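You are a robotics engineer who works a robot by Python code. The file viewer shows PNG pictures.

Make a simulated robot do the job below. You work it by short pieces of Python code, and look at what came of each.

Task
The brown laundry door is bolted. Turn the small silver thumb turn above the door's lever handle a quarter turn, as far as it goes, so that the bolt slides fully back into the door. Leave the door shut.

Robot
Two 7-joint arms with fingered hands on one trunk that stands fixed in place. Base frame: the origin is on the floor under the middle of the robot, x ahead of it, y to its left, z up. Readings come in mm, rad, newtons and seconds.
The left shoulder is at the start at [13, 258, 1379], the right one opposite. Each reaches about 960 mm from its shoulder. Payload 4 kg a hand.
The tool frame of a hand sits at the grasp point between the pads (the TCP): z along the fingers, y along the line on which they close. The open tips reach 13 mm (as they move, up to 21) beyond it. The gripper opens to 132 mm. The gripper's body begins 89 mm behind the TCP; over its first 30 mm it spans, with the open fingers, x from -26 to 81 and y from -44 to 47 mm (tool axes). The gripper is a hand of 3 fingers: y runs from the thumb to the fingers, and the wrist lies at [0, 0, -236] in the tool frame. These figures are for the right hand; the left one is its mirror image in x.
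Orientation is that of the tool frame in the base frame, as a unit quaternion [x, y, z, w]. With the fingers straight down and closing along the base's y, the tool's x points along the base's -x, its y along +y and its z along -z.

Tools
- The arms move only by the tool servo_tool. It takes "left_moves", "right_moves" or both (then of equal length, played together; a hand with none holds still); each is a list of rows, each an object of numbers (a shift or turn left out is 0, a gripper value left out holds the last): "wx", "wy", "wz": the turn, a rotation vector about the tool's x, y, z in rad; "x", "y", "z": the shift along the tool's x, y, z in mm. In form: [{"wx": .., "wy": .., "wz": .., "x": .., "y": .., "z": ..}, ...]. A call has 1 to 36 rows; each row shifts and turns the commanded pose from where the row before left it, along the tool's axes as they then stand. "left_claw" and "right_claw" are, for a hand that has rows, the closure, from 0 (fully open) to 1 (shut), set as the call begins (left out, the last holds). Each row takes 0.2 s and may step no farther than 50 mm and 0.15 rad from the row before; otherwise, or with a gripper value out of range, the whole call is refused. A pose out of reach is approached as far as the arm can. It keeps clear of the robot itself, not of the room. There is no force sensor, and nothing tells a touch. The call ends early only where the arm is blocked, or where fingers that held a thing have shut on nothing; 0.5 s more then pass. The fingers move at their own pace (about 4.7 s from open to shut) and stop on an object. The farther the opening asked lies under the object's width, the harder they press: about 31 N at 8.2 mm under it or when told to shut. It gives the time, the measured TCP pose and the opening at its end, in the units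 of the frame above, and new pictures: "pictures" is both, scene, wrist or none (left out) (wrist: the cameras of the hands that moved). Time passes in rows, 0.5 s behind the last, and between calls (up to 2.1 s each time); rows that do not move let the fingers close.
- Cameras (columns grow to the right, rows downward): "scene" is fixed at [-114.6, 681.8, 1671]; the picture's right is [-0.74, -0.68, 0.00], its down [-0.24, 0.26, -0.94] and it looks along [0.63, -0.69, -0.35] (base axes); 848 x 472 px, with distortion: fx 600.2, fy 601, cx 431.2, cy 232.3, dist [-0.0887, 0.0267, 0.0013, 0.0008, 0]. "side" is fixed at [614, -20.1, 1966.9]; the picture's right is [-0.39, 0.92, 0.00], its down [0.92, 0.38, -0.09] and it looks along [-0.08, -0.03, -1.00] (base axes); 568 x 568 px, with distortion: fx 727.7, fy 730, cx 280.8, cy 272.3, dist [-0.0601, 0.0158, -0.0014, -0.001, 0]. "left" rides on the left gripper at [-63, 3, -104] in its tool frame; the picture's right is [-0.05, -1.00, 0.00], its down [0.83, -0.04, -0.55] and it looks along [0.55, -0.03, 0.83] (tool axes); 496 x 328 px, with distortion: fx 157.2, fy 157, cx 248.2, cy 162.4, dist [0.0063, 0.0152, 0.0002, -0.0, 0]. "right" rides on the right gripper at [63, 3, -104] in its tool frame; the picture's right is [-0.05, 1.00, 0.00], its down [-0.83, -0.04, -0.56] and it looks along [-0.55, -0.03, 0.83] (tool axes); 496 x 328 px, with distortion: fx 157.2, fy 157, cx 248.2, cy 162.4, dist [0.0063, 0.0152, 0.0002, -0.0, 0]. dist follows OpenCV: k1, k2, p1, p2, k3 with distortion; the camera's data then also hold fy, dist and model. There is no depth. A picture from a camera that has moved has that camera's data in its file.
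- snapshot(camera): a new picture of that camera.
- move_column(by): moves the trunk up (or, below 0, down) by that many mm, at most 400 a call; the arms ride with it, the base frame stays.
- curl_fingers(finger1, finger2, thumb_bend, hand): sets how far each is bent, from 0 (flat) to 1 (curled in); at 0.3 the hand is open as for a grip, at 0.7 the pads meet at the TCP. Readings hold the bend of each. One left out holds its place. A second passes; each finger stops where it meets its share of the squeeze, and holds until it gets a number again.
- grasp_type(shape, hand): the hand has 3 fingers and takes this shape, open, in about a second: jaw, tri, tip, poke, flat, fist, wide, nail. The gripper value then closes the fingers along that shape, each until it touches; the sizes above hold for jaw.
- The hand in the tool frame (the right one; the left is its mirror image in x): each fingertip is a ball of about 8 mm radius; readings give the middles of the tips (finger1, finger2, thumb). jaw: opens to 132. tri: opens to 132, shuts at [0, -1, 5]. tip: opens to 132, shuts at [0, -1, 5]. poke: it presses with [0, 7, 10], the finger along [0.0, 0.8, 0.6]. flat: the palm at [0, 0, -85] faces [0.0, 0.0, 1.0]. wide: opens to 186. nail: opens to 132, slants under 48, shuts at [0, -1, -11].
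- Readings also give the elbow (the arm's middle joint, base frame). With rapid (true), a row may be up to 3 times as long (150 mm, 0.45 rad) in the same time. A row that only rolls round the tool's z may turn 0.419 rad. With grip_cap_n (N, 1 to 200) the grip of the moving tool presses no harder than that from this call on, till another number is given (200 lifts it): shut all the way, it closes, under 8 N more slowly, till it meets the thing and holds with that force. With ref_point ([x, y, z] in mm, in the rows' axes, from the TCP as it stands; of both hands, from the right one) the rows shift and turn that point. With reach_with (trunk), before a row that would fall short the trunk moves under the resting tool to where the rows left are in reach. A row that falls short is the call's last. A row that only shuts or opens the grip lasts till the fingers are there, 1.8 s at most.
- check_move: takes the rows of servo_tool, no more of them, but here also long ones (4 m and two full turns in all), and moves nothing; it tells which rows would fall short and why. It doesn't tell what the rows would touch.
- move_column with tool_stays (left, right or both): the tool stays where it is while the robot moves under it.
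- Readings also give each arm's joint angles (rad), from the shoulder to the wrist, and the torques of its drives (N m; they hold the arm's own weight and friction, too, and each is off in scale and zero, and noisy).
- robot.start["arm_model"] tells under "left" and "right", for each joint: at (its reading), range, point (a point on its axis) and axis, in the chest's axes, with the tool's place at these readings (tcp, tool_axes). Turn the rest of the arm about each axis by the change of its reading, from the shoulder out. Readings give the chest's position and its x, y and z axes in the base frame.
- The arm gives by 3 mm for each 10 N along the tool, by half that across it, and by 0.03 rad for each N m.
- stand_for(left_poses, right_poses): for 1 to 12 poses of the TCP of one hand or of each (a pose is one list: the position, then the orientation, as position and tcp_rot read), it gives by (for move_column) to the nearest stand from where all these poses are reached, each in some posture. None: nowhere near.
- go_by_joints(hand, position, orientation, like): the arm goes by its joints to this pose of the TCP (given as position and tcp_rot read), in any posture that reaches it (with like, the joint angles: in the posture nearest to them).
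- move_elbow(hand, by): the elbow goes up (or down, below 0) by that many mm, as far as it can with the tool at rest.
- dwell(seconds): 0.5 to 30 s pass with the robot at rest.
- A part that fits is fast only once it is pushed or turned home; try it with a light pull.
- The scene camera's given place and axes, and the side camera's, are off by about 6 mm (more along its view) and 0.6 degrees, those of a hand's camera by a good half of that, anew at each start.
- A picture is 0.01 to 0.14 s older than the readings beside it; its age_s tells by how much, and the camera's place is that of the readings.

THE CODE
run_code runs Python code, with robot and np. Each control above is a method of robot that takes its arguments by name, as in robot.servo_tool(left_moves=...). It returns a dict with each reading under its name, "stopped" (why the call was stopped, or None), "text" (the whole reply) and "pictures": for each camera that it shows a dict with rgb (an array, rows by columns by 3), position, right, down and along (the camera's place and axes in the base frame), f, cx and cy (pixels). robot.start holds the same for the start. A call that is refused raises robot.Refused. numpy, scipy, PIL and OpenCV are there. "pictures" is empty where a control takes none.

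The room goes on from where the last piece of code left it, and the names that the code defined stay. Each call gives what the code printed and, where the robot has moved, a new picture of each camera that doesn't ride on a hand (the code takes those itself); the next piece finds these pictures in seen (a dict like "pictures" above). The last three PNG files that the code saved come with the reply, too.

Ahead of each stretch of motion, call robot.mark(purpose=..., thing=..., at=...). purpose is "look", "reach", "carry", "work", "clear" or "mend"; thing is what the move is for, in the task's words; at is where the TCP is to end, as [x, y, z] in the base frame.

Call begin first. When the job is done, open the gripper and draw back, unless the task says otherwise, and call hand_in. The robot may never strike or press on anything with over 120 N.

Request:
begin()

```text
The code runs in /workdir/runs/start0.
time_s: 0.0
left_position: [503.7, 196.9, 1310.0]
left_tcp_rot: [0.0, 1.0, 0.0, -0.001]
left_opening: 131.6
left_shape: jaw
left_bend: [0.3, 0.3, 0.3]
left_fingertips: [[-12.3, 73.9, 5.5], [12.9, 74.1, 5.3], [-0.1, -75.0, 4.2]]
left_joint angles: [1.578, 0.726, -1.131, 1.531, -1.593, 2.005, -0.771]
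left_joint torques: [19.65, -1.88, 9.37, 1.18, 0.68, 0.15, 0.03]
left_elbow: [289.6, 462.6, 1391.3]
right_position: [457.3, -174.1, 1325.1]
right_tcp_rot: [0.001, 1.0, -0.001, -0.001]
right_opening: 132.2
right_shape: jaw
right_bend: [0.3, 0.3, 0.3]
right_fingertips: [[11.7, 74.8, 4.8], [-12.0, 74.7, 5.2], [0.2, -75.1, 4.0]]
right_joint angles: [1.599, 0.763, -1.082, 2.023, 1.815, -2.011, -0.251]
right_joint torques: [25.18, 0.21, 11.4, -1.33, -0.89, -0.15, 0.04]
right_elbow: [278.1, -473.6, 1395.3]
trunk travel left (down, up): [-403.0, 58.0]
chest position: [-23.0, 0.9, 1378.8]
chest axes: [[0.9999, -0.0002, -0.0131], [0.0002, 1.0, -0.0001], [0.0131, 0.0001, 0.9999]]
at 0 s; pictures: scene, side
```

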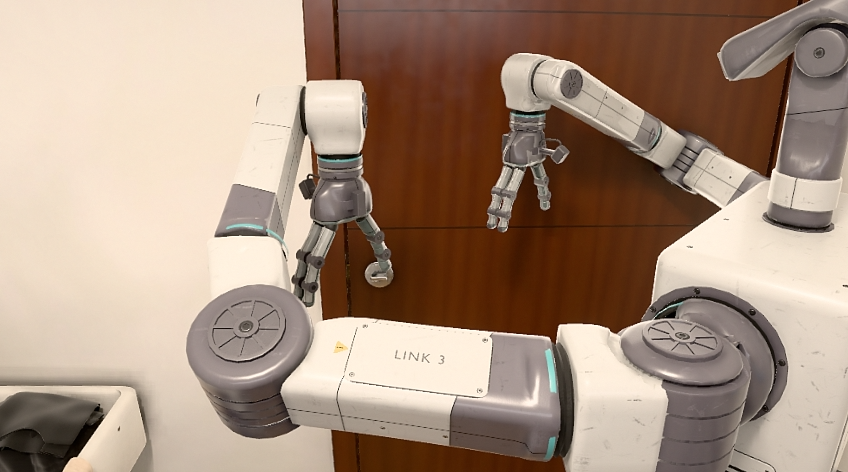

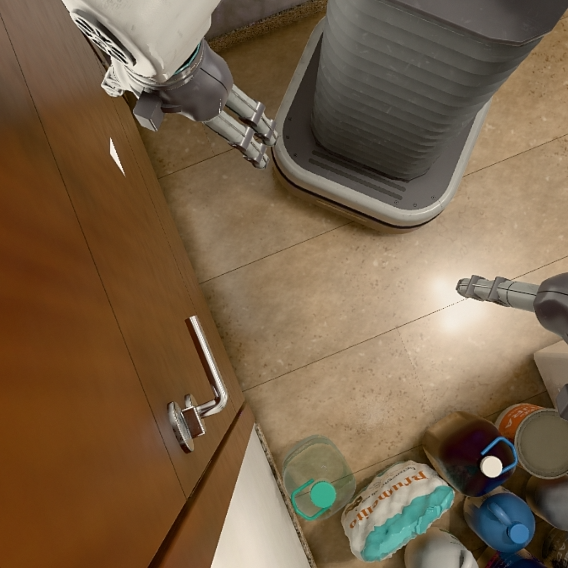

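```python
from PIL import Image
import cv2, json
print(robot.start.keys())
P={}
for c in ['scene','side','left','right']:
    r=robot.snapshot(camera=c)
    p=r['pictures'][c]; P[c]=p
    print(c,{k:v for k,v in p.items() if k!='rgb'})
def crop(img,box,s,name):
    Image.fromarray(img).crop(box).resize(((box[2]-box[0])*s,(box[3]-box[1])*s),Image.BICUBIC).save(name)
crop(P['scene']['rgb'],(330,230,430,320),9,'a.png')
crop(P['side']['rgb'],(140,300,280,470),6,'b.png')
Image.fromarray(np.vstack([P['left']['rgb'],P['right']['rgb']])).resize((992,1312),Image.BICUBIC).save('c.png')
print(robot.start['arm_model'])
```

```text
dict_keys(['stopped', 'text', 'time_s', 'left_position', 'left_tcp_rot', 'left_opening', 'left_shape', 'left_bend', 'left_fingertips', 'left_joint angles', 'left_joint torques', 'left_elbow', 'right_position', 'right_tcp_rot', 'right_opening', 'right_shape', 'right_bend', 'right_fingertips', 'right_joint angles', 'right_joint torques', 'right_elbow', 'trunk travel left (down, up)', 'chest position', 'chest axes', 'pictures', 'arm_model'])
scene {'position': array([-114.6,  681.8, 1671. ]), 'right': array([-0.7357, -0.6773,  0.    ]), 'down': array([-0.2395,  0.2601, -0.9354]), 'along': array([ 0.6336, -0.6882, -0.3536]), 'f': 600.2, 'cx': 431.2, 'cy': 232.3, 'fy': 601.0, 'dist': array([-0.0887,  0.0267,  0.0013,  0.0008,  0.    ]), 'model': 'radial', 'age_s': 0.04}
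side {'position': array([ 614. ,  -20.1, 1966.9]), 'right': array([-0.3856,  0.9227,  0.    ]), 'down': array([ 0.9192,  0.3841, -0.0865]), 'along': array([-0.0798, -0.0333, -0.9963]), 'f': 727.7, 'cx': 280.8, 'cy': 272.3, 'fy': 730.0, 'dist': array([-0.0601,  0.0158, -0.0014, -0.001 ,  0.    ]), 'model': 'radial', 'age_s': 0.024}
left {'position': array([ 564.4,  200.7, 1414.2]), 'right': array([ 0.0508, -0.9987, -0.    ]), 'down': array([-0.8299, -0.0422,  0.5562]), 'along': array([-0.5555, -0.0282, -0.831 ]), 'f': 157.2, 'cx': 248.2, 'cy': 162.4, 'fy': 157.0, 'dist': array([ 0.0063,  0.0152,  0.0002, -0.    ,  0.    ]), 'model': 'radial', 'age_s': 0.043}
right {'position': array([ 396.1, -169.7, 1429.8]), 'right': array([ 5.330e-02,  9.986e-01, -5.000e-04]), 'down': array([ 0.8311, -0.0442,  0.5544]), 'along': array([ 0.5536, -0.03  , -0.8323]), 'f': 157.2, 'cx': 248.2, 'cy': 162.4, 'fy': 157.0, 'dist': array([ 0.0063,  0.0152,  0.0002, -0.    ,  0.    ]), 'model': 'radial', 'age_s': 0.033}
{'left': {'at': [1.57708, 0.72536, -1.13167, 1.53065, -1.59436, 2.00556, -0.77178], 'range': [[-1.15192, 2.96706], [-0.40143, 2.56563], [-2.56563, 2.56563], [0.03491, 2.51327], [-2.86234, 2.86234], [-2.00713, 2.00713], [-3.00197, 3.00197]], 'point': [[35.5, 184.5, 0.9], [35.5, 258.0, 0.9], [111.8, 325.6, 1.6], [308.5, 462.0, 16.9], [405.8, 406.3, 67.9], [517.7, 196.2, 176.3], [518.5, 196.2, 121.3]], 'axis': [[0.0, -1.0, -0.0001], [-0.0095, -0.0001, 1.0], [-0.7483, -0.6634, -0.0072], [0.2906, -0.3181, -0.9024], [-0.6259, 0.6502, -0.4307], [0.7167, 0.6973, 0.0111], [-0.0154, -0.0001, 0.9999]], 'slides': [False, False, False, False, False, False, False], 'tcp': [521.3, 196.2, -60.1], 'tool_axes': [[-0.9999, 0.0001, -0.0154], [0.0001, 1.0, 0.0001], [0.0154, 0.0001, -0.9999]]}, 'right':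 {'at': [1.59802, 0.76253, -1.08228, 2.02231, 1.81497, -2.01027, -0.25203], 'range': [[-1.15192, 2.96706], [-0.40143, 2.56563], [-2.56563, 2.56563], [0.03491, 2.51327], [-2.86234, 2.86234], [-2.00713, 2.00713], [-3.00197, 3.00197]], 'point': [[35.5, -184.8, 0.8], [35.5, -258.3, 0.8], [109.2, -328.7, 3.1], [299.8, -472.8, 23.7], [354.7, -379.2, 82.1], [473.6, -173.7, 191.8], [474.4, -173.7, 136.8]], 'axis': [[0.0, -1.0, -0.0001], [0.0304, 0.0001, -0.9995], [0.7228, -0.6907, 0.0219], [-0.3508, -0.3394, 0.8727], [0.2203, 0.8759, 0.4292], [0.968, -0.2506, 0.0146], [0.0152, 0.0005, -0.9999]], 'slides': [False, False, False, False, False, False, False], 'tcp': [477.2, -173.6, -44.5], 'tool_axes': [[-0.9999, 0.0013, -0.0152], [0.0013, 1.0, 0.0005], [0.0152, 0.0005, -0.9999]]}}
at 0 s; pictures: a.png, b.png, c.png
```

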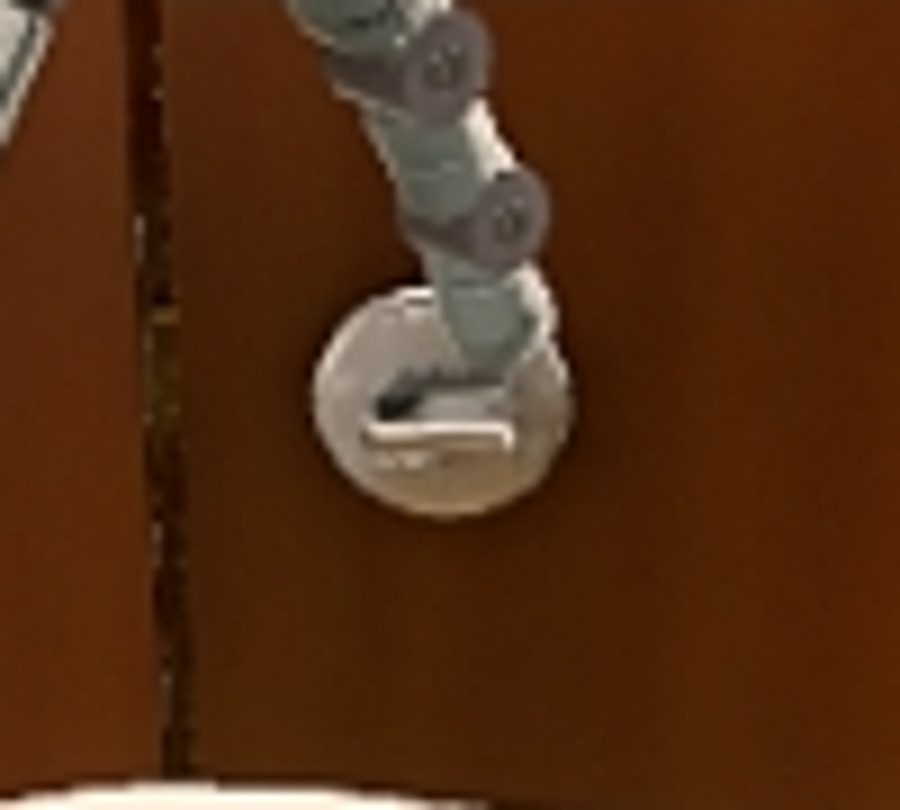

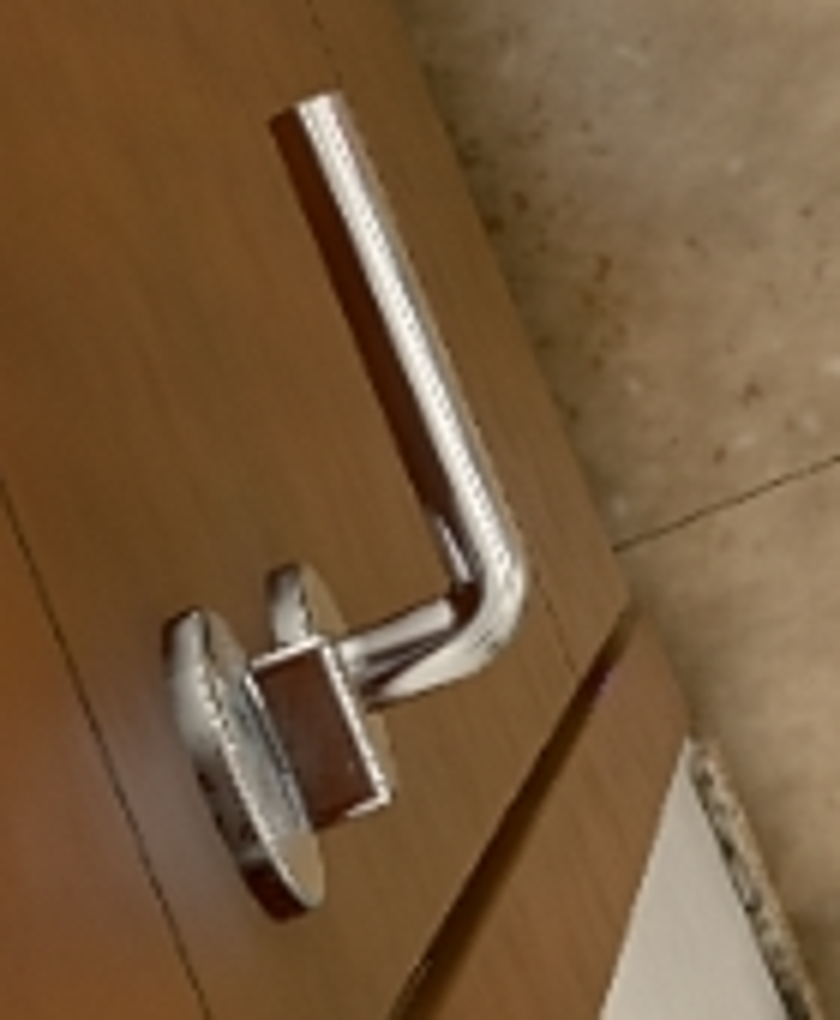

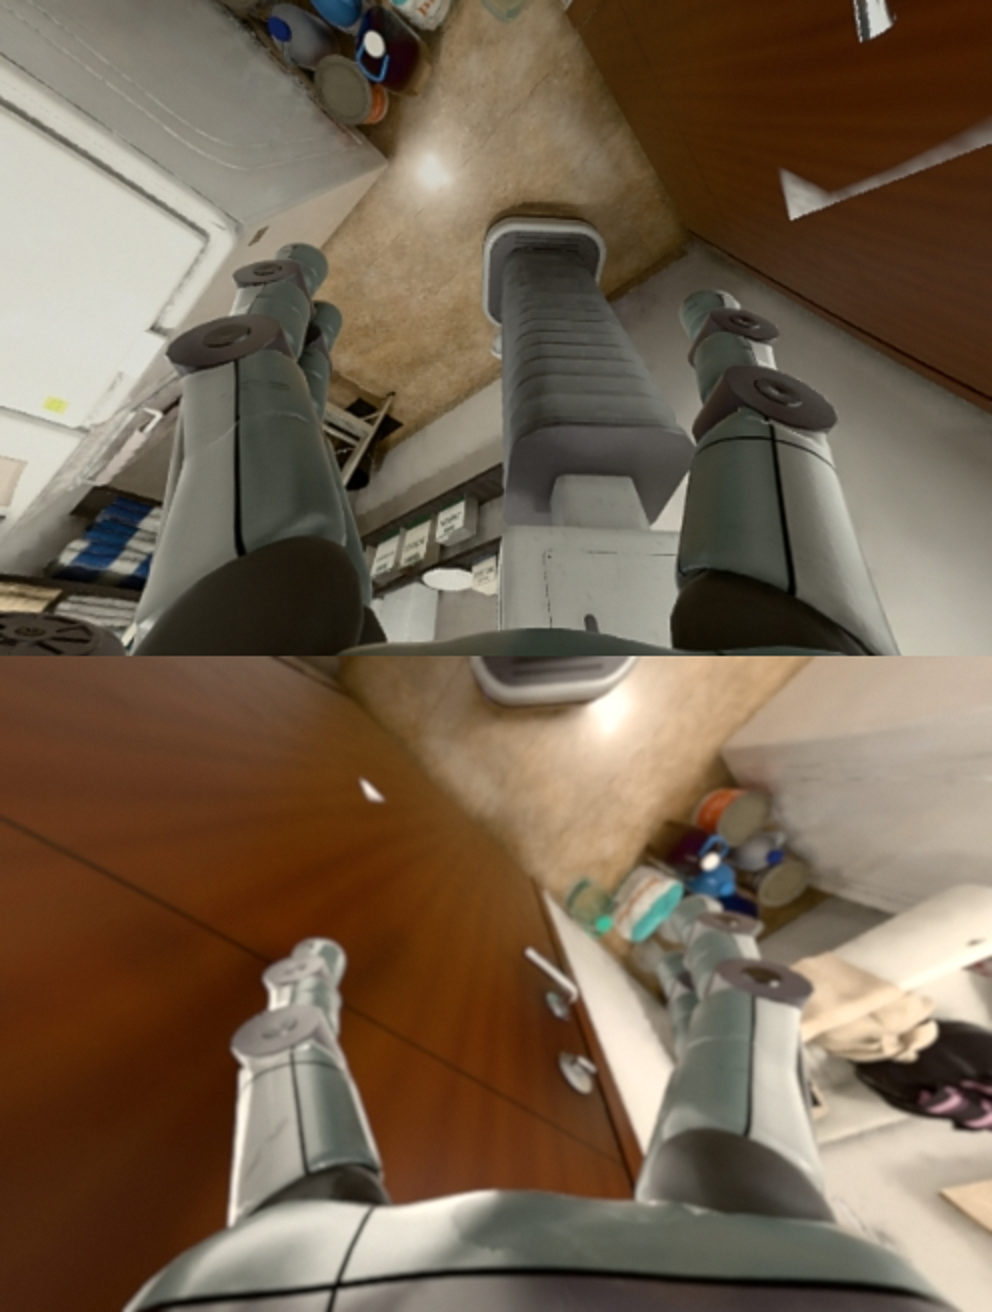

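```python
def ray(p,u,v):
    K=np.array([[p['f'],0,p['cx']],[0,p.get('fy',p['f']),p['cy']],[0,0,1]])
    x,y=cv2.undistortPoints(np.array([[[u,v]]],float),K,np.array(p['dist'],float))[0,0]
    d=x*p['right']+y*p['down']+p['along']
    return np.array(p['position'],float),d/np.linalg.norm(d)
def proj(p,X):
    X=np.atleast_2d(X)-p['position']
    C=np.c_[X@p['right'],X@p['down'],X@p['along']]
    K=np.array([[p['f'],0,p['cx']],[0,p.get('fy',p['f']),p['cy']],[0,0,1]])
    return cv2.projectPoints(C,np.zeros(3),np.zeros(3),K,np.array(p['dist'],float))[0][:,0]
def tri(rs):
    A=np.zeros((3,3));b=np.zeros(3)
    for o,d in rs:
        M=np.eye(3)-np.outer(d,d);A+=M;b+=M@o
    X=np.linalg.solve(A,b)
    return X,[round(float(np.linalg.norm(np.cross(X-o,d))),1) for o,d in rs]
def atz(p,u,v,z):
    o,d=ray(p,u,v);return o+d*(z-o[2])/d[2]
sc=lambda x,y:(330+x/9-.5,230+y/9-.5)
sd=lambda x,y:(140+x/6-.5,300+y/6-.5)
print('blade L',tri([ray(P['scene'],*sc(368,430)),ray(P['side'],*sd(388,800))]))
print('blade R',tri([ray(P['scene'],*sc(512,430)),ray(P['side'],*sd(322,640))]))
print('rose',tri([ray(P['scene'],*sc(443,403)),ray(P['side'],*sd(258,760))]))
print('rose 3',tri([ray(P['scene'],*sc(443,403)),ray(P['side'],*sd(258,760)),ray(P['right'],576/2-.5,(1073-656)/2-.5)]))
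for uv in [(157,178),(200,284),(243,392),(256,424),(316,565)]: print(uv,atz(P['side'],*uv,0))
for uv in [(6,0),(140,380),(187,497)]: print(uv,atz(P['side'],*uv,1250))
crop(P['right']['rgb'],(250,130,330,240),9,'a.png')
crop(P['side']['rgb'],(0,0,568,568),2,'b.png')
crop(P['scene']['rgb'],(300,200,440,472),4,'c.png')
```

```text
blade L (array([ 744.12948386,  -59.86074699, 1145.71517003]), [3.6, 3.6])
blade R (array([ 721.52131084,  -83.20138286, 1144.78047836]), [4.1, 4.1])
rose (array([ 747.02022061,  -85.46057338, 1142.93056364]), [3.8, 3.8])
rose 3 (array([ 745.22727528,  -83.48181311, 1142.76976494]), [4.2, 4.5, 3.5])
(157, 178) [ 348.43553702 -499.77452316    0.        ]
(200, 284) [ 570.21788708 -275.66560311    0.        ]
(243, 392) [791.79549603 -55.4698927    0.        ]
(256, 424) [856.47961822   9.55398506   0.        ]
(316, 565) [1136.70462     299.82869594    0.        ]
(6, 0) [ 405.94874997 -415.66537955 1250.        ]
(140, 380) [ 707.22588496 -130.57758737 1250.        ]
(187, 497) [ 792.92604378  -43.81492814 1250.        ]
at 0 s; pictures: a.png, b.png, c.png
```

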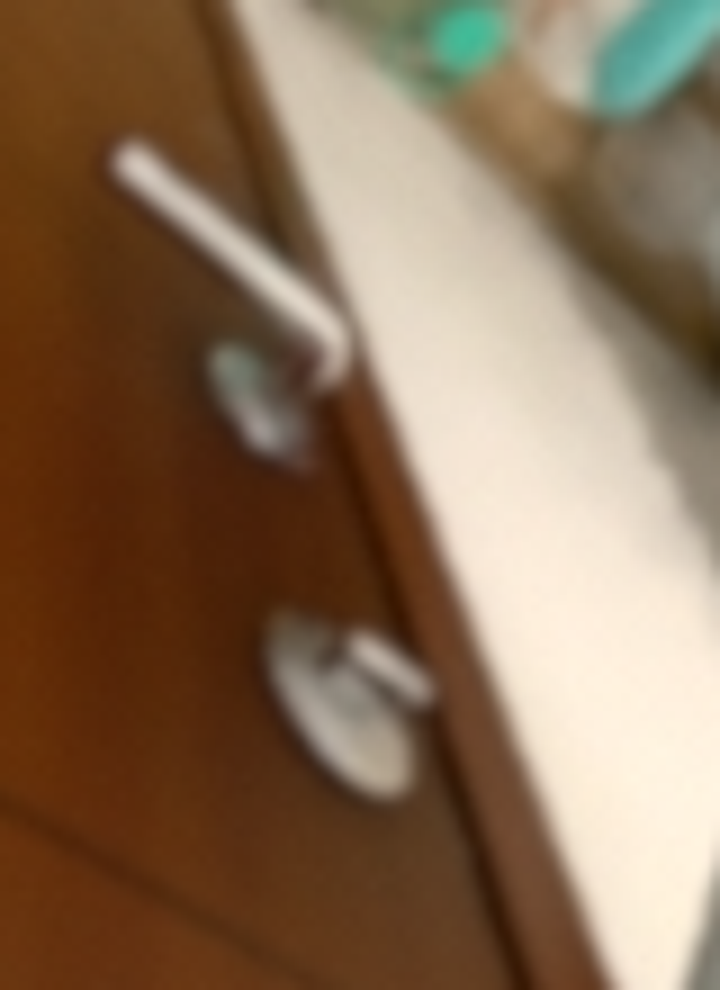

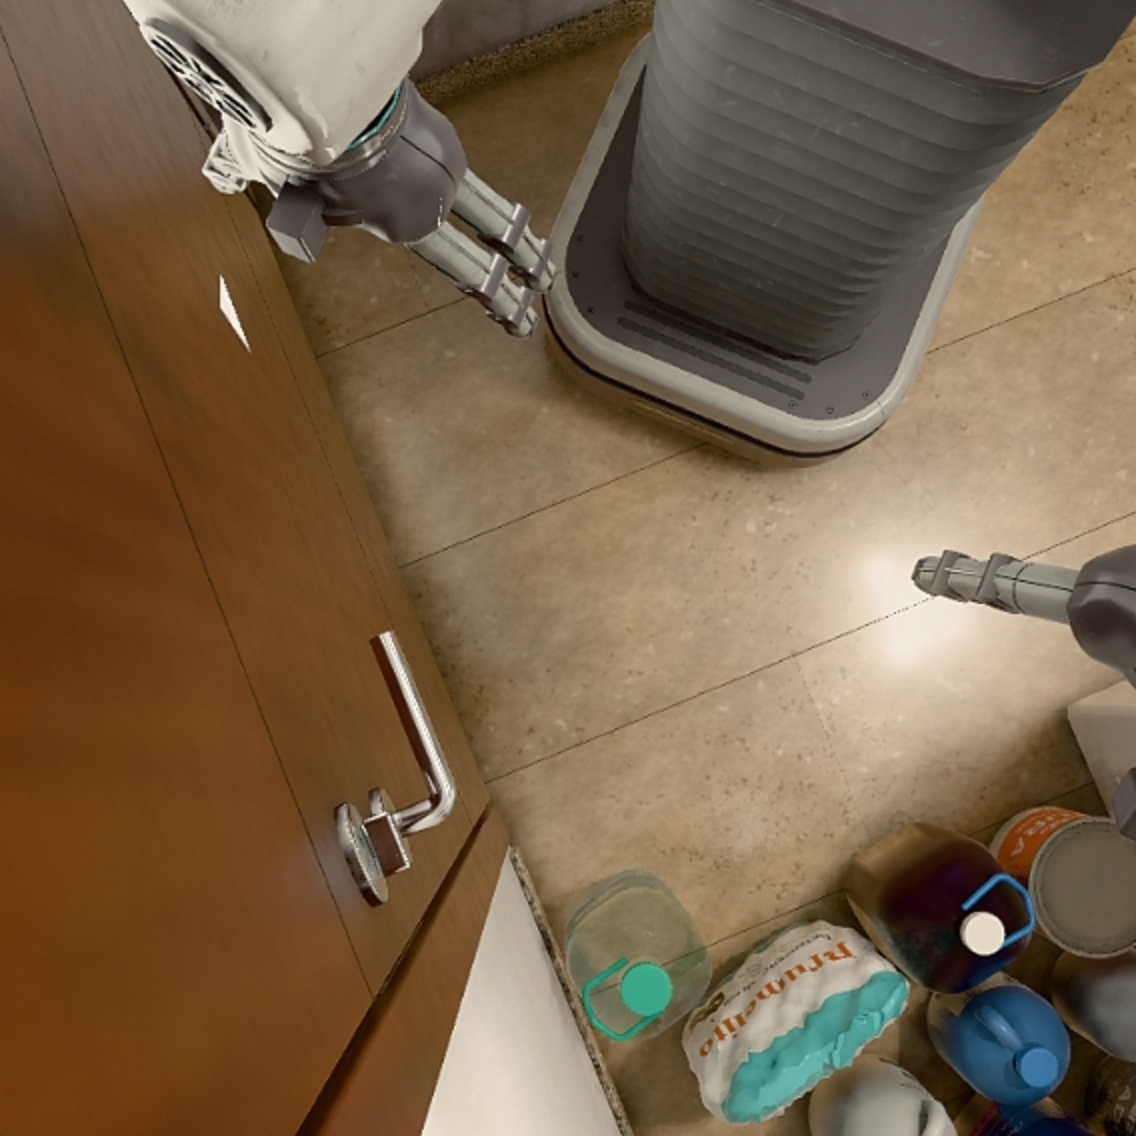

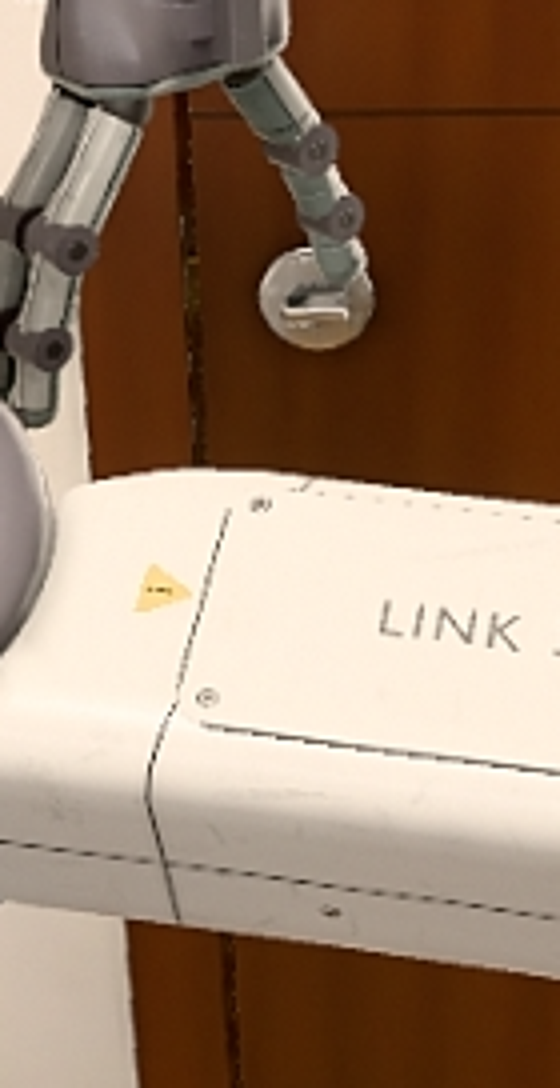

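```python
from scipy.spatial.transform import Rotation as Ro, Slerp
a=np.radians(45.1)
T=np.array([np.cos(a),np.sin(a),0]); N=np.array([np.sin(a),-np.cos(a),0]) # T along door to the frame, N into the door
UP=np.array([0,0,1.])
Rg=np.c_[-T,-UP,N]; print(np.linalg.det(Rg))
B=np.array([732.8,-71.5,1142.5])
def rows_from(poses):
    rows=[]
    for (p0,R0),(p1,R1) in zip(poses[:-1],poses[1:]):
        d=R0.T@(p1-p0); w=Ro.from_matrix(R0.T@R1).as_rotvec()
        rows.append(dict(x=float(d[0]),y=float(d[1]),z=float(d[2]),wx=float(w[0]),wy=float(w[1]),wz=float(w[2])))
    return rows
def path(p0,R0,p1,R1,n,ease=True):
    s=np.linspace(0,1,n+1)
    if ease: s=0.5*s+0.5*(3*s**2-2*s**3)
    sl=Slerp([0,1],Ro.from_matrix([R0,R1]))
    return [(p0+(p1-p0)*t,sl(min(1,t)).as_matrix()) for t in s]
def pose(r): return np.array(r['left_position'],float),Ro.from_quat(r['left_tcp_rot']).as_matrix()
p0,R0=pose(robot.start)
pre=B-N*65
rows1=rows_from(path(p0,R0,pre,Rg,16))
print(max(np.linalg.norm([r['wx'],r['wy'],r['wz']]) for r in rows1))
for s in (1,-1):
    print(robot.check_move(left_moves=rows1+[dict(z=67),dict(wz=s*1.65)])['text'])
# washer
c=atz(P['side'],533,353,0);print('washer floor corner',c, atz(P['left'],194,81,0))
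o,d=ray(P['left'],120,114); t=np.dot((c-o)[:2],d[:2])/np.dot(d[:2],d[:2]);print('top',o+t*d)
# lever
print('lever tip',tri([ray(P['side'],*sd(305,105)),ray(P['right'],250+125/9-.5,130+160/9-.5)]))
def onplane(p,u,v,X,n=N):
    o,d=ray(p,u,v);return o+d*np.dot(X-o,n)/np.dot(d,n)
for nm,xy in dict(frontR=(322,638),frontL=(392,800),backR=(248,665),backL=(315,832),roseRf=(200,608),roseRb=(168,622),roseLf=(310,908),roseLb=(280,922)).items():
    X=atz(P['side'],*sd(*xy),1146 if 'rose' not in nm else 1142.5)-B;print(nm,round(X@T,1),round(X@N,1))
X=onplane(P['scene'],*sc(160,360),B+N*26)-B;print('gap',X@T,X[2])
```

```text
1.0
0.13388597913801895
left hand would fall short: row 18 (row 18: joint 7 at its end (1 is at the shoulder); short by 0.0 mm and 0.175 rad; another posture of the arm reaches the last pose; with reach_with the robot looks for a place from which the rows are in reach)
left fingertips at the last pose, as now bent (base frame): [[787.0, -25.0, 1162.0], [788.0, -24.0, 1138.0], [682.0, -129.0, 1138.0]]
every row is in reach
left fingertips at the last pose, as now bent (base frame): [[683.0, -130.0, 1137.0], [684.0, -128.0, 1161.0], [787.0, -23.0, 1138.0]]
washer floor corner [395.04279632 629.75935479   0.        ] [381.63256526 626.16329318   0.        ]
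top [380.24745568 623.31231209 878.20137911]
lever tip (array([ 636.52177598, -138.07334148,  988.1373894 ]), [4.0, 4.0])
frontR -12.5 -0.1
frontL 20.1 -1.0
backR -13.1 14.5
backL 20.1 14.5
roseRf -26.2 19.5
roseRb -26.1 26.0
roseLf 33.0 21.2
roseLb 33.3 27.3
gap 62.378529669133805 9.713947721271097
at 0 s; pictures: scene, side
```

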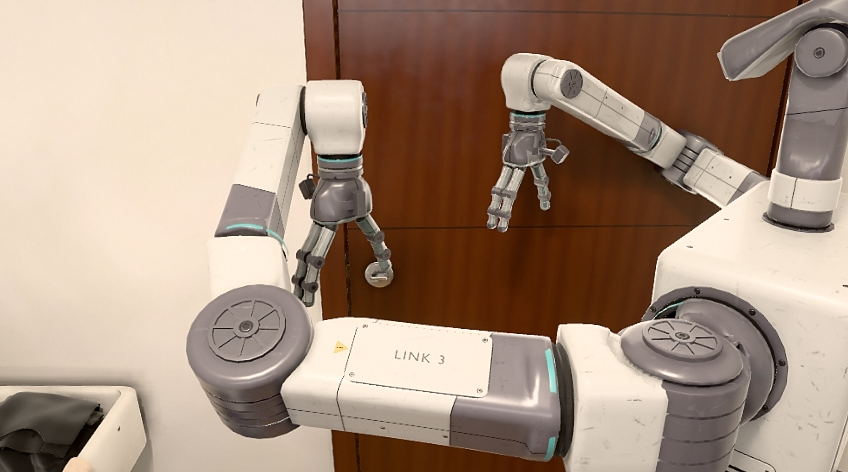

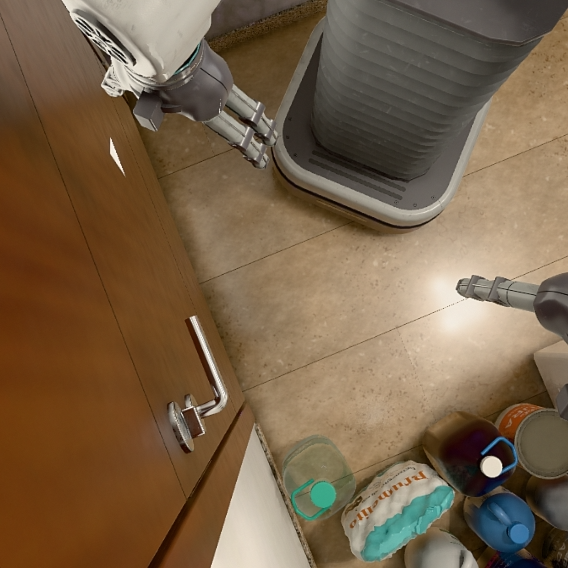

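```python
from scipy.optimize import least_squares
M=robot.start['arm_model']['left']
Cp=np.array(robot.start['chest position']);Ca=np.array(robot.start['chest axes']).T
def fk(q):
    R=np.eye(3);t=np.zeros(3);pts=[]
    for i in range(7):
        p=np.array(M['point'][i]);ax=np.array(M['axis'][i]);ax=ax/np.linalg.norm(ax)
        pts.append(Cp+Ca@(R@p+t))
        Ri=Ro.from_rotvec(ax*(q[i]-M['at'][i])).as_matrix()
        t=t+R@(p-Ri@p);R=R@Ri
    return Cp+Ca@(R@np.array(M['tcp'])+t),Ca@R@np.array(M['tool_axes']).T,pts
lo,hi=np.array(M['range']).T
def ik(p,R,q0,ez=None,w=1.0):
    def f(q):
        pp,RR,pts=fk(q)
        e=[*(pp-p),*(300*Ro.from_matrix(R.T@RR).as_rotvec()),*(w*(q-q0))]
        if ez is not None:e.append(.2*(pts[3][2]-ez))
        return e
    s=least_squares(f,np.clip(q0,lo+1e-3,hi-1e-3),bounds=(lo,hi));return s.x,np.linalg.norm(s.fun[:6])
np.set_printoptions(precision=2,suppress=True)
Rg2=np.c_[T,UP,N]
for nm,RR in (('thumb top',Rg),('thumb below',Rg2)):
    q=np.array(M['at'])
    for p,R in path(p0,R0,pre,RR,20)[1:]:
        q,e=ik(p,R,q)
    q,e=ik(B,RR,q);print(nm,q,e,fk(q)[2][3])
    for ez in (1400,1350,1300,1250,1200,1150,1100,1050):
        q2,e=ik(B,RR,q,ez);print('  ',ez,q2,round(e,2),fk(q2)[2][3])
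rows2=rows_from(path(p0,R0,pre,Rg2,22))
for s in (1,-1):
    print(robot.check_move(left_moves=rows2+[dict(z=67),dict(wz=s*1.65)])['text'])
```

```text
thumb top [ 0.6   0.01 -0.53  1.04 -1.24  0.34 -1.61] 0.005192953465473731 [ 224.23  246.23 1111.95]
   1400 [ 0.83  0.27 -1.08  1.28  0.68  0.01 -3.  ] 18.02 [ 268.1   322.31 1162.25]
   1350 [ 0.79  0.25 -1.05  1.26  0.37  0.01 -2.74] 11.85 [ 260.69  315.28 1151.95]
   1300 [ 0.77  0.24 -1.03  1.25  0.27  0.01 -2.67] 8.61 [ 257.01  311.92 1147.21]
   1250 [ 0.76  0.23 -1.01  1.25  0.2   0.01 -2.62] 5.76 [ 253.82  309.   1143.25]
   1200 [ 0.74  0.22 -0.99  1.24  0.14  0.02 -2.58] 3.14 [ 250.89  306.24 1139.73]
   1150 [ 0.73  0.21 -0.98  1.22 -0.    0.03 -2.46] 0.67 [ 248.06  302.68 1136.28]
   1100 [ 0.54 -0.14 -0.26  1.03 -1.57  0.49 -1.55] 0.18 [ 209.36  204.46 1105.9 ]
   1050 [ 0.54 -0.15 -0.25  1.04 -1.59  0.5  -1.55] 1.62 [ 206.99  201.6  1104.79]
thumb below [ 1.12  0.37 -1.35  1.09 -2.43 -0.17 -2.69] 0.004401204385648707 [ 309.59  352.91 1240.17]
   1400 [ 1.69  0.12 -2.57  1.05 -1.13 -0.75 -2.92] 0.51 [ 352.83  281.65 1389.05]
   1350 [ 1.55  0.25 -2.24  1.03 -1.38 -0.6  -2.99] 0.02 [ 347.29  317.87 1349.58]
   1300 [ 1.36  0.34 -1.85  1.03 -1.72 -0.41 -3.  ] 0.02 [ 333.45  343.19 1299.7 ]
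   1250 [ 1.16  0.37 -1.44  1.07 -2.26 -0.22 -2.8 ] 0.01 [ 314.07  352.48 1249.87]
   1200 [ 1.05  0.37 -1.2   1.17 -2.86 -0.08 -2.37] 1.55 [ 300.71  353.01 1222.66]
   1150 [ 1.03  0.36 -1.18  1.17 -2.86 -0.08 -2.39] 4.6 [ 298.11  352.13 1217.45]
   1100 [ 1.01  0.36 -1.15  1.18 -2.86 -0.07 -2.41] 7.62 [ 295.45  351.18 1212.32]
   1050 [ 0.99  0.36 -1.13  1.18 -2.86 -0.07 -2.43] 10.61 [ 292.73  350.16 1207.26]
left hand would fall short: row 15, 16, 17, 18, 19, 20, 24 (row 15: joint 5 at its end (1 is at the shoulder); short by 6.0 mm and 0.035 rad; another posture of the arm reaches the last pose; with reach_with the robot looks for a place from which the rows are in reach)
left fingertips at the last pose, as now bent (base frame): [[684.0, -128.0, 1126.0], [683.0, -130.0, 1150.0], [787.0, -23.0, 1150.0]]
left hand would fall short: row 15, 16, 17, 18, 19, 20 (row 15: joint 5 at its end (1 is at the shoulder); short by 6.0 mm and 0.035 rad; another posture of the arm reaches the last pose; with reach_with the robot looks for a place from which the rows are in reach)
left fingertips at the last pose, as now bent (base frame): [[788.0, -24.0, 1150.0], [787.0, -25.0, 1126.0], [682.0, -129.0, 1149.0]]
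at 0 s; pictures: scene, side
```

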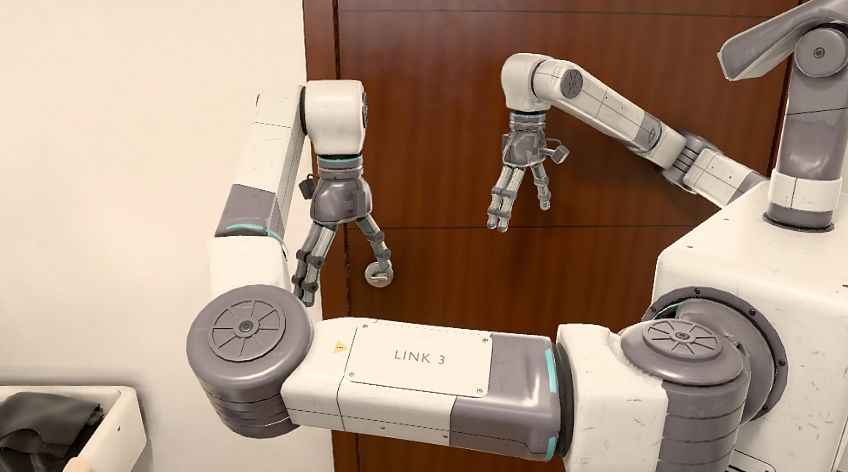

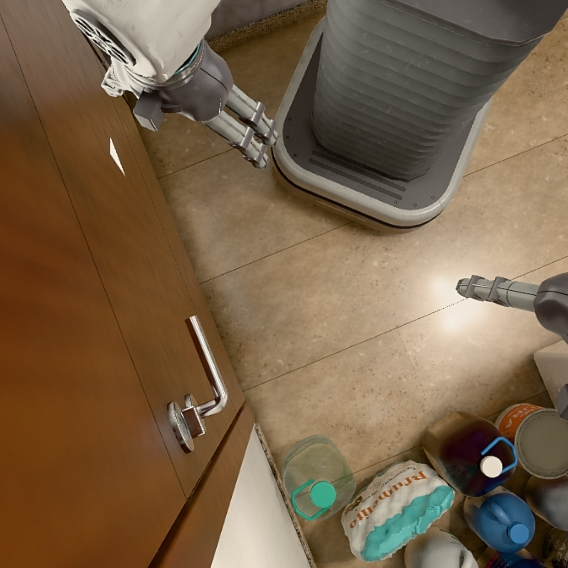

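```python
B=B+T*2.0
pre=B-N*110
qs=np.array(robot.start['left_joint angles'])
for ez in (1290,1320):
    ql,e=ik(pre,Rg,np.array([1.36,0.34,-1.85,1.03,-1.72,-0.41,0.14]),ez)
    print(ez,ql,e,fk(ql)[2][3],proj(P['scene'],np.array(fk(ql)[2][3:6])))
    for t in np.linspace(0,1,11):
        p,R,pts=fk(qs+(ql-qs)*t)
        tips=[p+R@np.array(v) for v in ([0,82,13],[0,-84,13])]
        print('  ',p,'door',round(min((B+N*26-x)@N for x in tips)),'rhand',round(min(np.linalg.norm(x-np.array([457,-95,1330])) for x in tips)),pts[3])
```

```text
1290 [ 1.28  0.68 -1.77  1.44 -1.66 -0.41 -0.1 ] 0.00590722968830905 [ 281.71  448.64 1290.02] [[286.77 449.91]
 [284.59 422.01]
 [366.01 374.15]]
   [ 497.41  196.94 1312.63] door 323 rhand 214 [ 285.63  463.02 1391.88]
   [ 534.01  160.34 1276.83] door 266 rhand 198 [ 287.28  461.18 1381.92]
   [ 567.64  126.26 1245.59] door 215 rhand 200 [ 288.48  459.43 1371.83]
   [ 597.65   95.42 1218.95] door 171 rhand 212 [ 289.22  457.76 1361.65]
   [ 623.36   68.4  1196.84] door 135 rhand 229 [ 289.52  456.18 1351.39]
   [ 644.14   45.71 1179.08] door 108 rhand 245 [ 289.35  454.69 1341.1 ]
   [ 659.36   27.71 1165.38] door 91 rhand 257 [ 288.72  453.29 1330.79]
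   [ 668.53   14.72 1155.36] door 84 rhand 263 [ 287.64  451.98 1320.5 ]
   [ 671.22    6.93 1148.58] door 87 rhand 264 [ 286.11  450.77 1310.26]
   [ 667.18    4.51 1144.49] door 100 rhand 259 [ 284.13  449.66 1300.09]
   [ 656.3     7.56 1142.5 ] door 123 rhand 251 [ 281.71  448.64 1290.02]
1320 [ 1.42  0.65 -1.97  1.44 -1.53 -0.51 -0.1 ] 0.00705242984404324 [ 295.18  440.6  1319.96] [[282.42 413.18]
 [281.92 399.13]
 [366.01 374.15]]
   [ 497.41  196.94 1312.63] door 323 rhand 214 [ 285.63  463.02 1391.88]
   [ 532.99  156.35 1276.65] door 264 rhand 194 [ 288.02  460.1  1384.99]
   [ 565.25  118.6  1245.13] door 212 rhand 192 [ 290.1   457.32 1377.96]
   [ 593.81   84.69 1218.19] door 167 rhand 203 [ 291.84  454.67 1370.8 ]
   [ 618.3    55.48 1195.81] door 130 rhand 219 [ 293.26  452.18 1363.57]
   [ 638.28   31.7  1177.84] door 103 rhand 235 [ 294.36  449.85 1356.27]
   [ 653.33   13.91 1164.04] door 86 rhand 248 [ 295.13  447.67 1348.95]
   [ 663.02    2.47 1154.05] door 80 rhand 256 [ 295.59  445.65 1341.63]
   [ 666.96   -2.39 1147.47] door 84 rhand 258 [ 295.75  443.8  1334.34]
   [ 664.8    -0.66 1143.8 ] door 98 rhand 256 [ 295.6   442.12 1327.11]
   [ 656.3     7.56 1142.5 ] door 123 rhand 251 [ 295.18  440.6  1319.96]
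at 0 s; pictures: none, as the robot has not moved
```

```python
ql,e=ik(pre,Rg,np.array([1.36,0.34,-1.85,1.03,-1.72,-0.41,0.14]),1300)
robot.mark(purpose='reach',thing='thumb turn',at=[float(v) for v in B])
r=robot.go_by_joints(hand='left',position=[float(v) for v in pre],orientation=[float(v) for v in Ro.from_matrix(Rg).as_quat()],like=[float(v) for v in ql])
print(r['text'])
def snap():
    return {c:robot.snapshot(camera=c)['pictures'][c] for c in ['scene','side','left','right']}
P1=snap()
crop(P1['scene']['rgb'],(330,230,430,320),9,'a.png')
crop(P1['left']['rgb'],(0,0,496,328),2,'b.png')
u,v=proj(P1['left'],B)[0];print(u,v)
crop(P1['left']['rgb'],(200,40,300,150),9,'c.png')
for s in (1,-1):
    print(robot.check_move(left_moves=[dict(z=112),dict(wz=s*1.7)])['text'])
```

```text
time_s: 4.4
left_position: [656.3, 7.2, 1142.8]
left_tcp_rot: [-0.269, 0.655, -0.652, 0.271]
left_opening: 131.6
left_shape: jaw
left_bend: [0.3, 0.3, 0.3]
left_fingertips: [[-12.3, 73.9, 5.5], [12.9, 74.1, 5.3], [-0.1, -75.0, 4.2]]
left_joint angles: [1.288, 0.691, -1.777, 1.464, -1.637, -0.41, -0.127]
left_joint torques: [20.09, 0.29, 10.73, 1.68, 0.74, -0.51, 0.15]
left_elbow: [280.2, 449.9, 1293.3]
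right_position: [457.3, -174.2, 1325.0]
right_tcp_rot: [0.001, 1.0, -0.001, -0.001]
right_opening: 132.2
right_shape: jaw
right_bend: [0.3, 0.3, 0.3]
right_fingertips: [[11.7, 74.8, 4.8], [-12.0, 74.7, 5.2], [0.2, -75.1, 4.0]]
right_joint angles: [1.599, 0.761, -1.082, 2.021, 1.817, -2.012, -0.251]
right_joint torques: [25.3, -0.11, 11.77, -1.61, -0.89, -0.12, 0.04]
right_elbow: [276.3, -472.5, 1398.8]
trunk travel left (down, up): [-403.0, 58.0]
chest position: [-22.0, 0.8, 1379.0]
chest axes: [[0.9999, 0.0, -0.0133], [0.0, 1.0, 0.0001], [0.0133, -0.0001, 0.9999]]
248.96178745790567 113.84347471834636
every row is in reach
left fingertips at the last pose, as now bent (base frame): [[790.0, -24.0, 1164.0], [792.0, -22.0, 1140.0], [686.0, -127.0, 1133.0]]
every row is in reach
left fingertips at the last pose, as now bent (base frame): [[686.0, -128.0, 1140.0], [688.0, -126.0, 1164.0], [791.0, -22.0, 1133.0]]
at 4 s; pictures: scene, side, a.png, b.png, c.png
```

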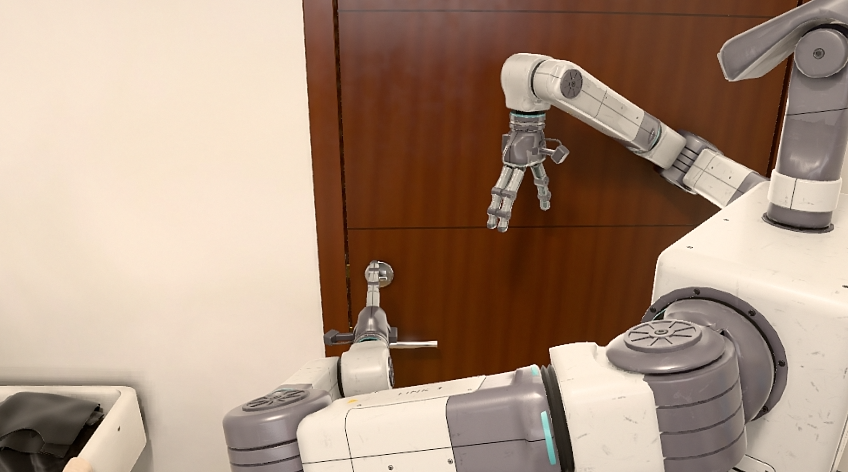

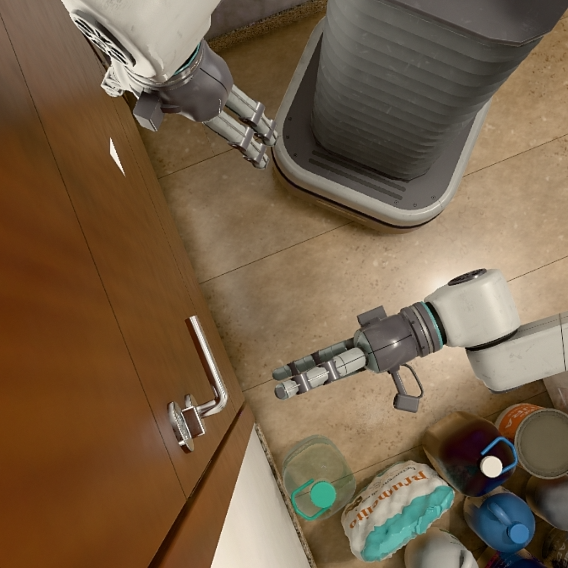

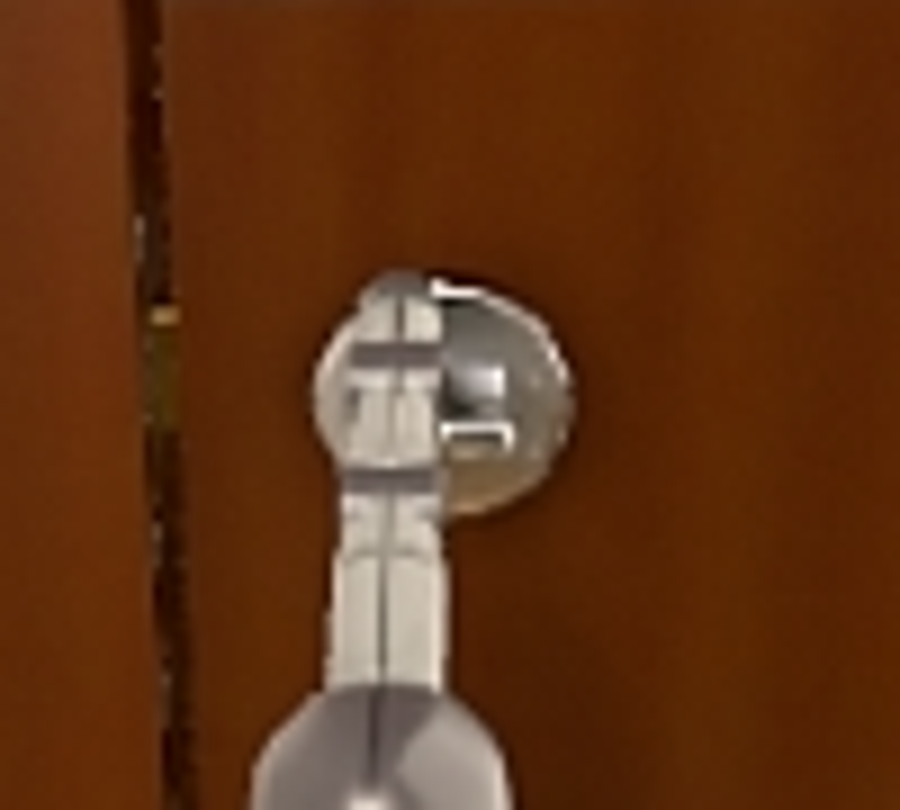

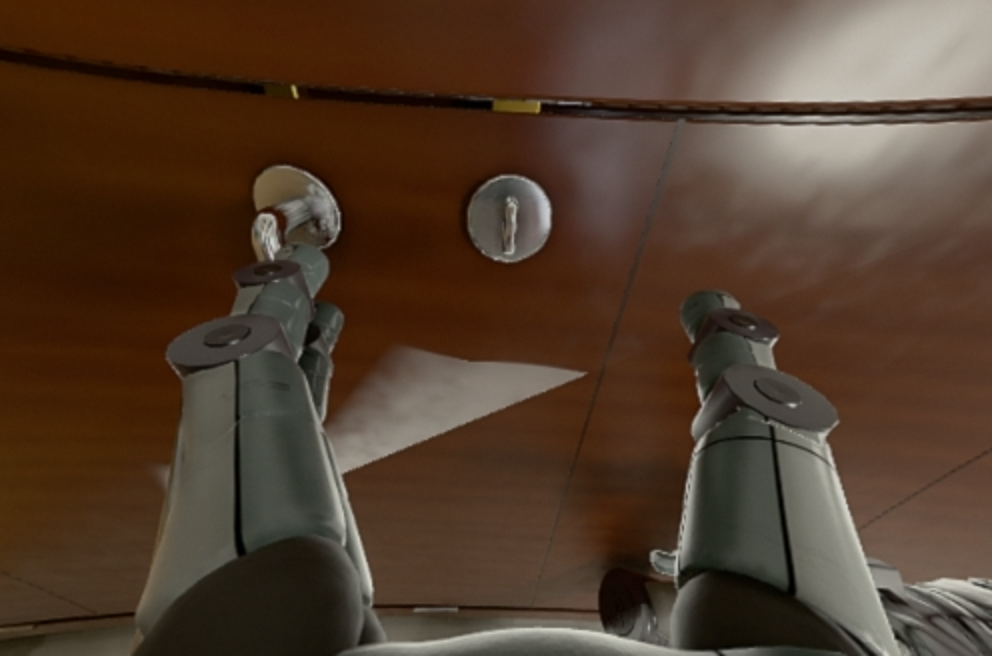

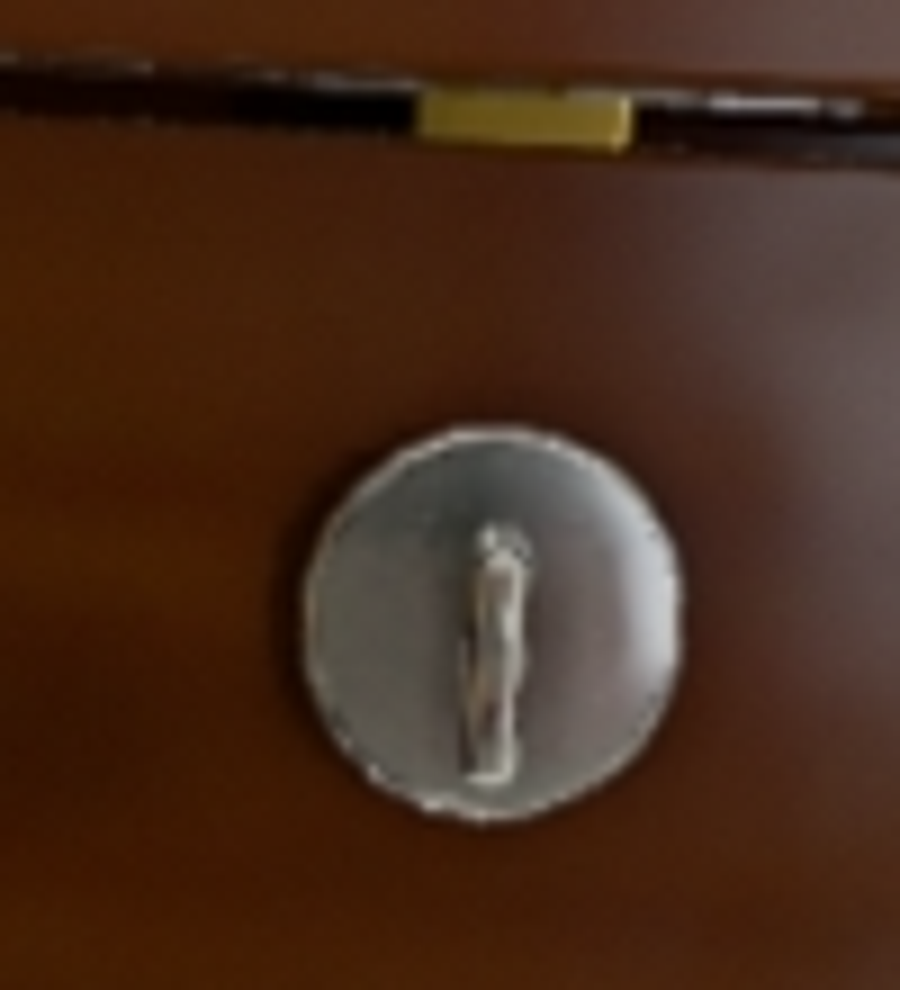

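```python
lc=lambda x,y:(200+x/9-.5,40+y/9-.5)
def D(X): X=X-B; return np.array([X@T,X@N,X[2]])
for nm,l,s in (('L',(500,563),(390,800)),('R',(490,785),(322,638))):
    X,e=tri([ray(P1['left'],*lc(*l)),ray(P['side'],*sd(*s))]);print(nm,D(X),e, D(onplane(P1['left'],*lc(*l),B)))
for xy in ((492,424),(484,824),(303,620),(685,625)): print(D(onplane(P1['left'],*lc(*xy),B+N*18)))
p1,R1=pose(r)
tips=np.array([p1+R1@np.array(t) for t in r['left_fingertips']])
def over(p,box,s,pts,name):
    im=np.array(Image.fromarray(p['rgb']).crop(box).resize(((box[2]-box[0])*s,(box[3]-box[1])*s),Image.BICUBIC))
    for X in pts:
        u,v=proj(p,X)[0]; rad=8*p['f']/((X-p['position'])@p['along'])
        cv2.circle(im,(int((u+.5-box[0])*s),int((v+.5-box[1])*s)),int(rad*s),(0,255,0),1)
    Image.fromarray(im).save(name)
over(P1['side'],(160,350,330,460),7,tips,'a.png')
over(P1['scene'],(330,230,430,320),9,tips,'b.png')
over(P1['left'],(120,70,400,200),4,tips,'c.png')
```

```text
L [16.77 -1.39  7.16] [0.9, 0.9] [15.55  0.    7.14]
R [-15.94  -1.25   7.99] [1.3, 1.3] [-17.83   0.     7.96]
[31.06 18.    5.39]
[-31.8   18.     8.31]
[  1.29  18.   -22.79]
[ 3.45 18.   38.16]
at 4 s; pictures: a.png, b.png, c.png
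```

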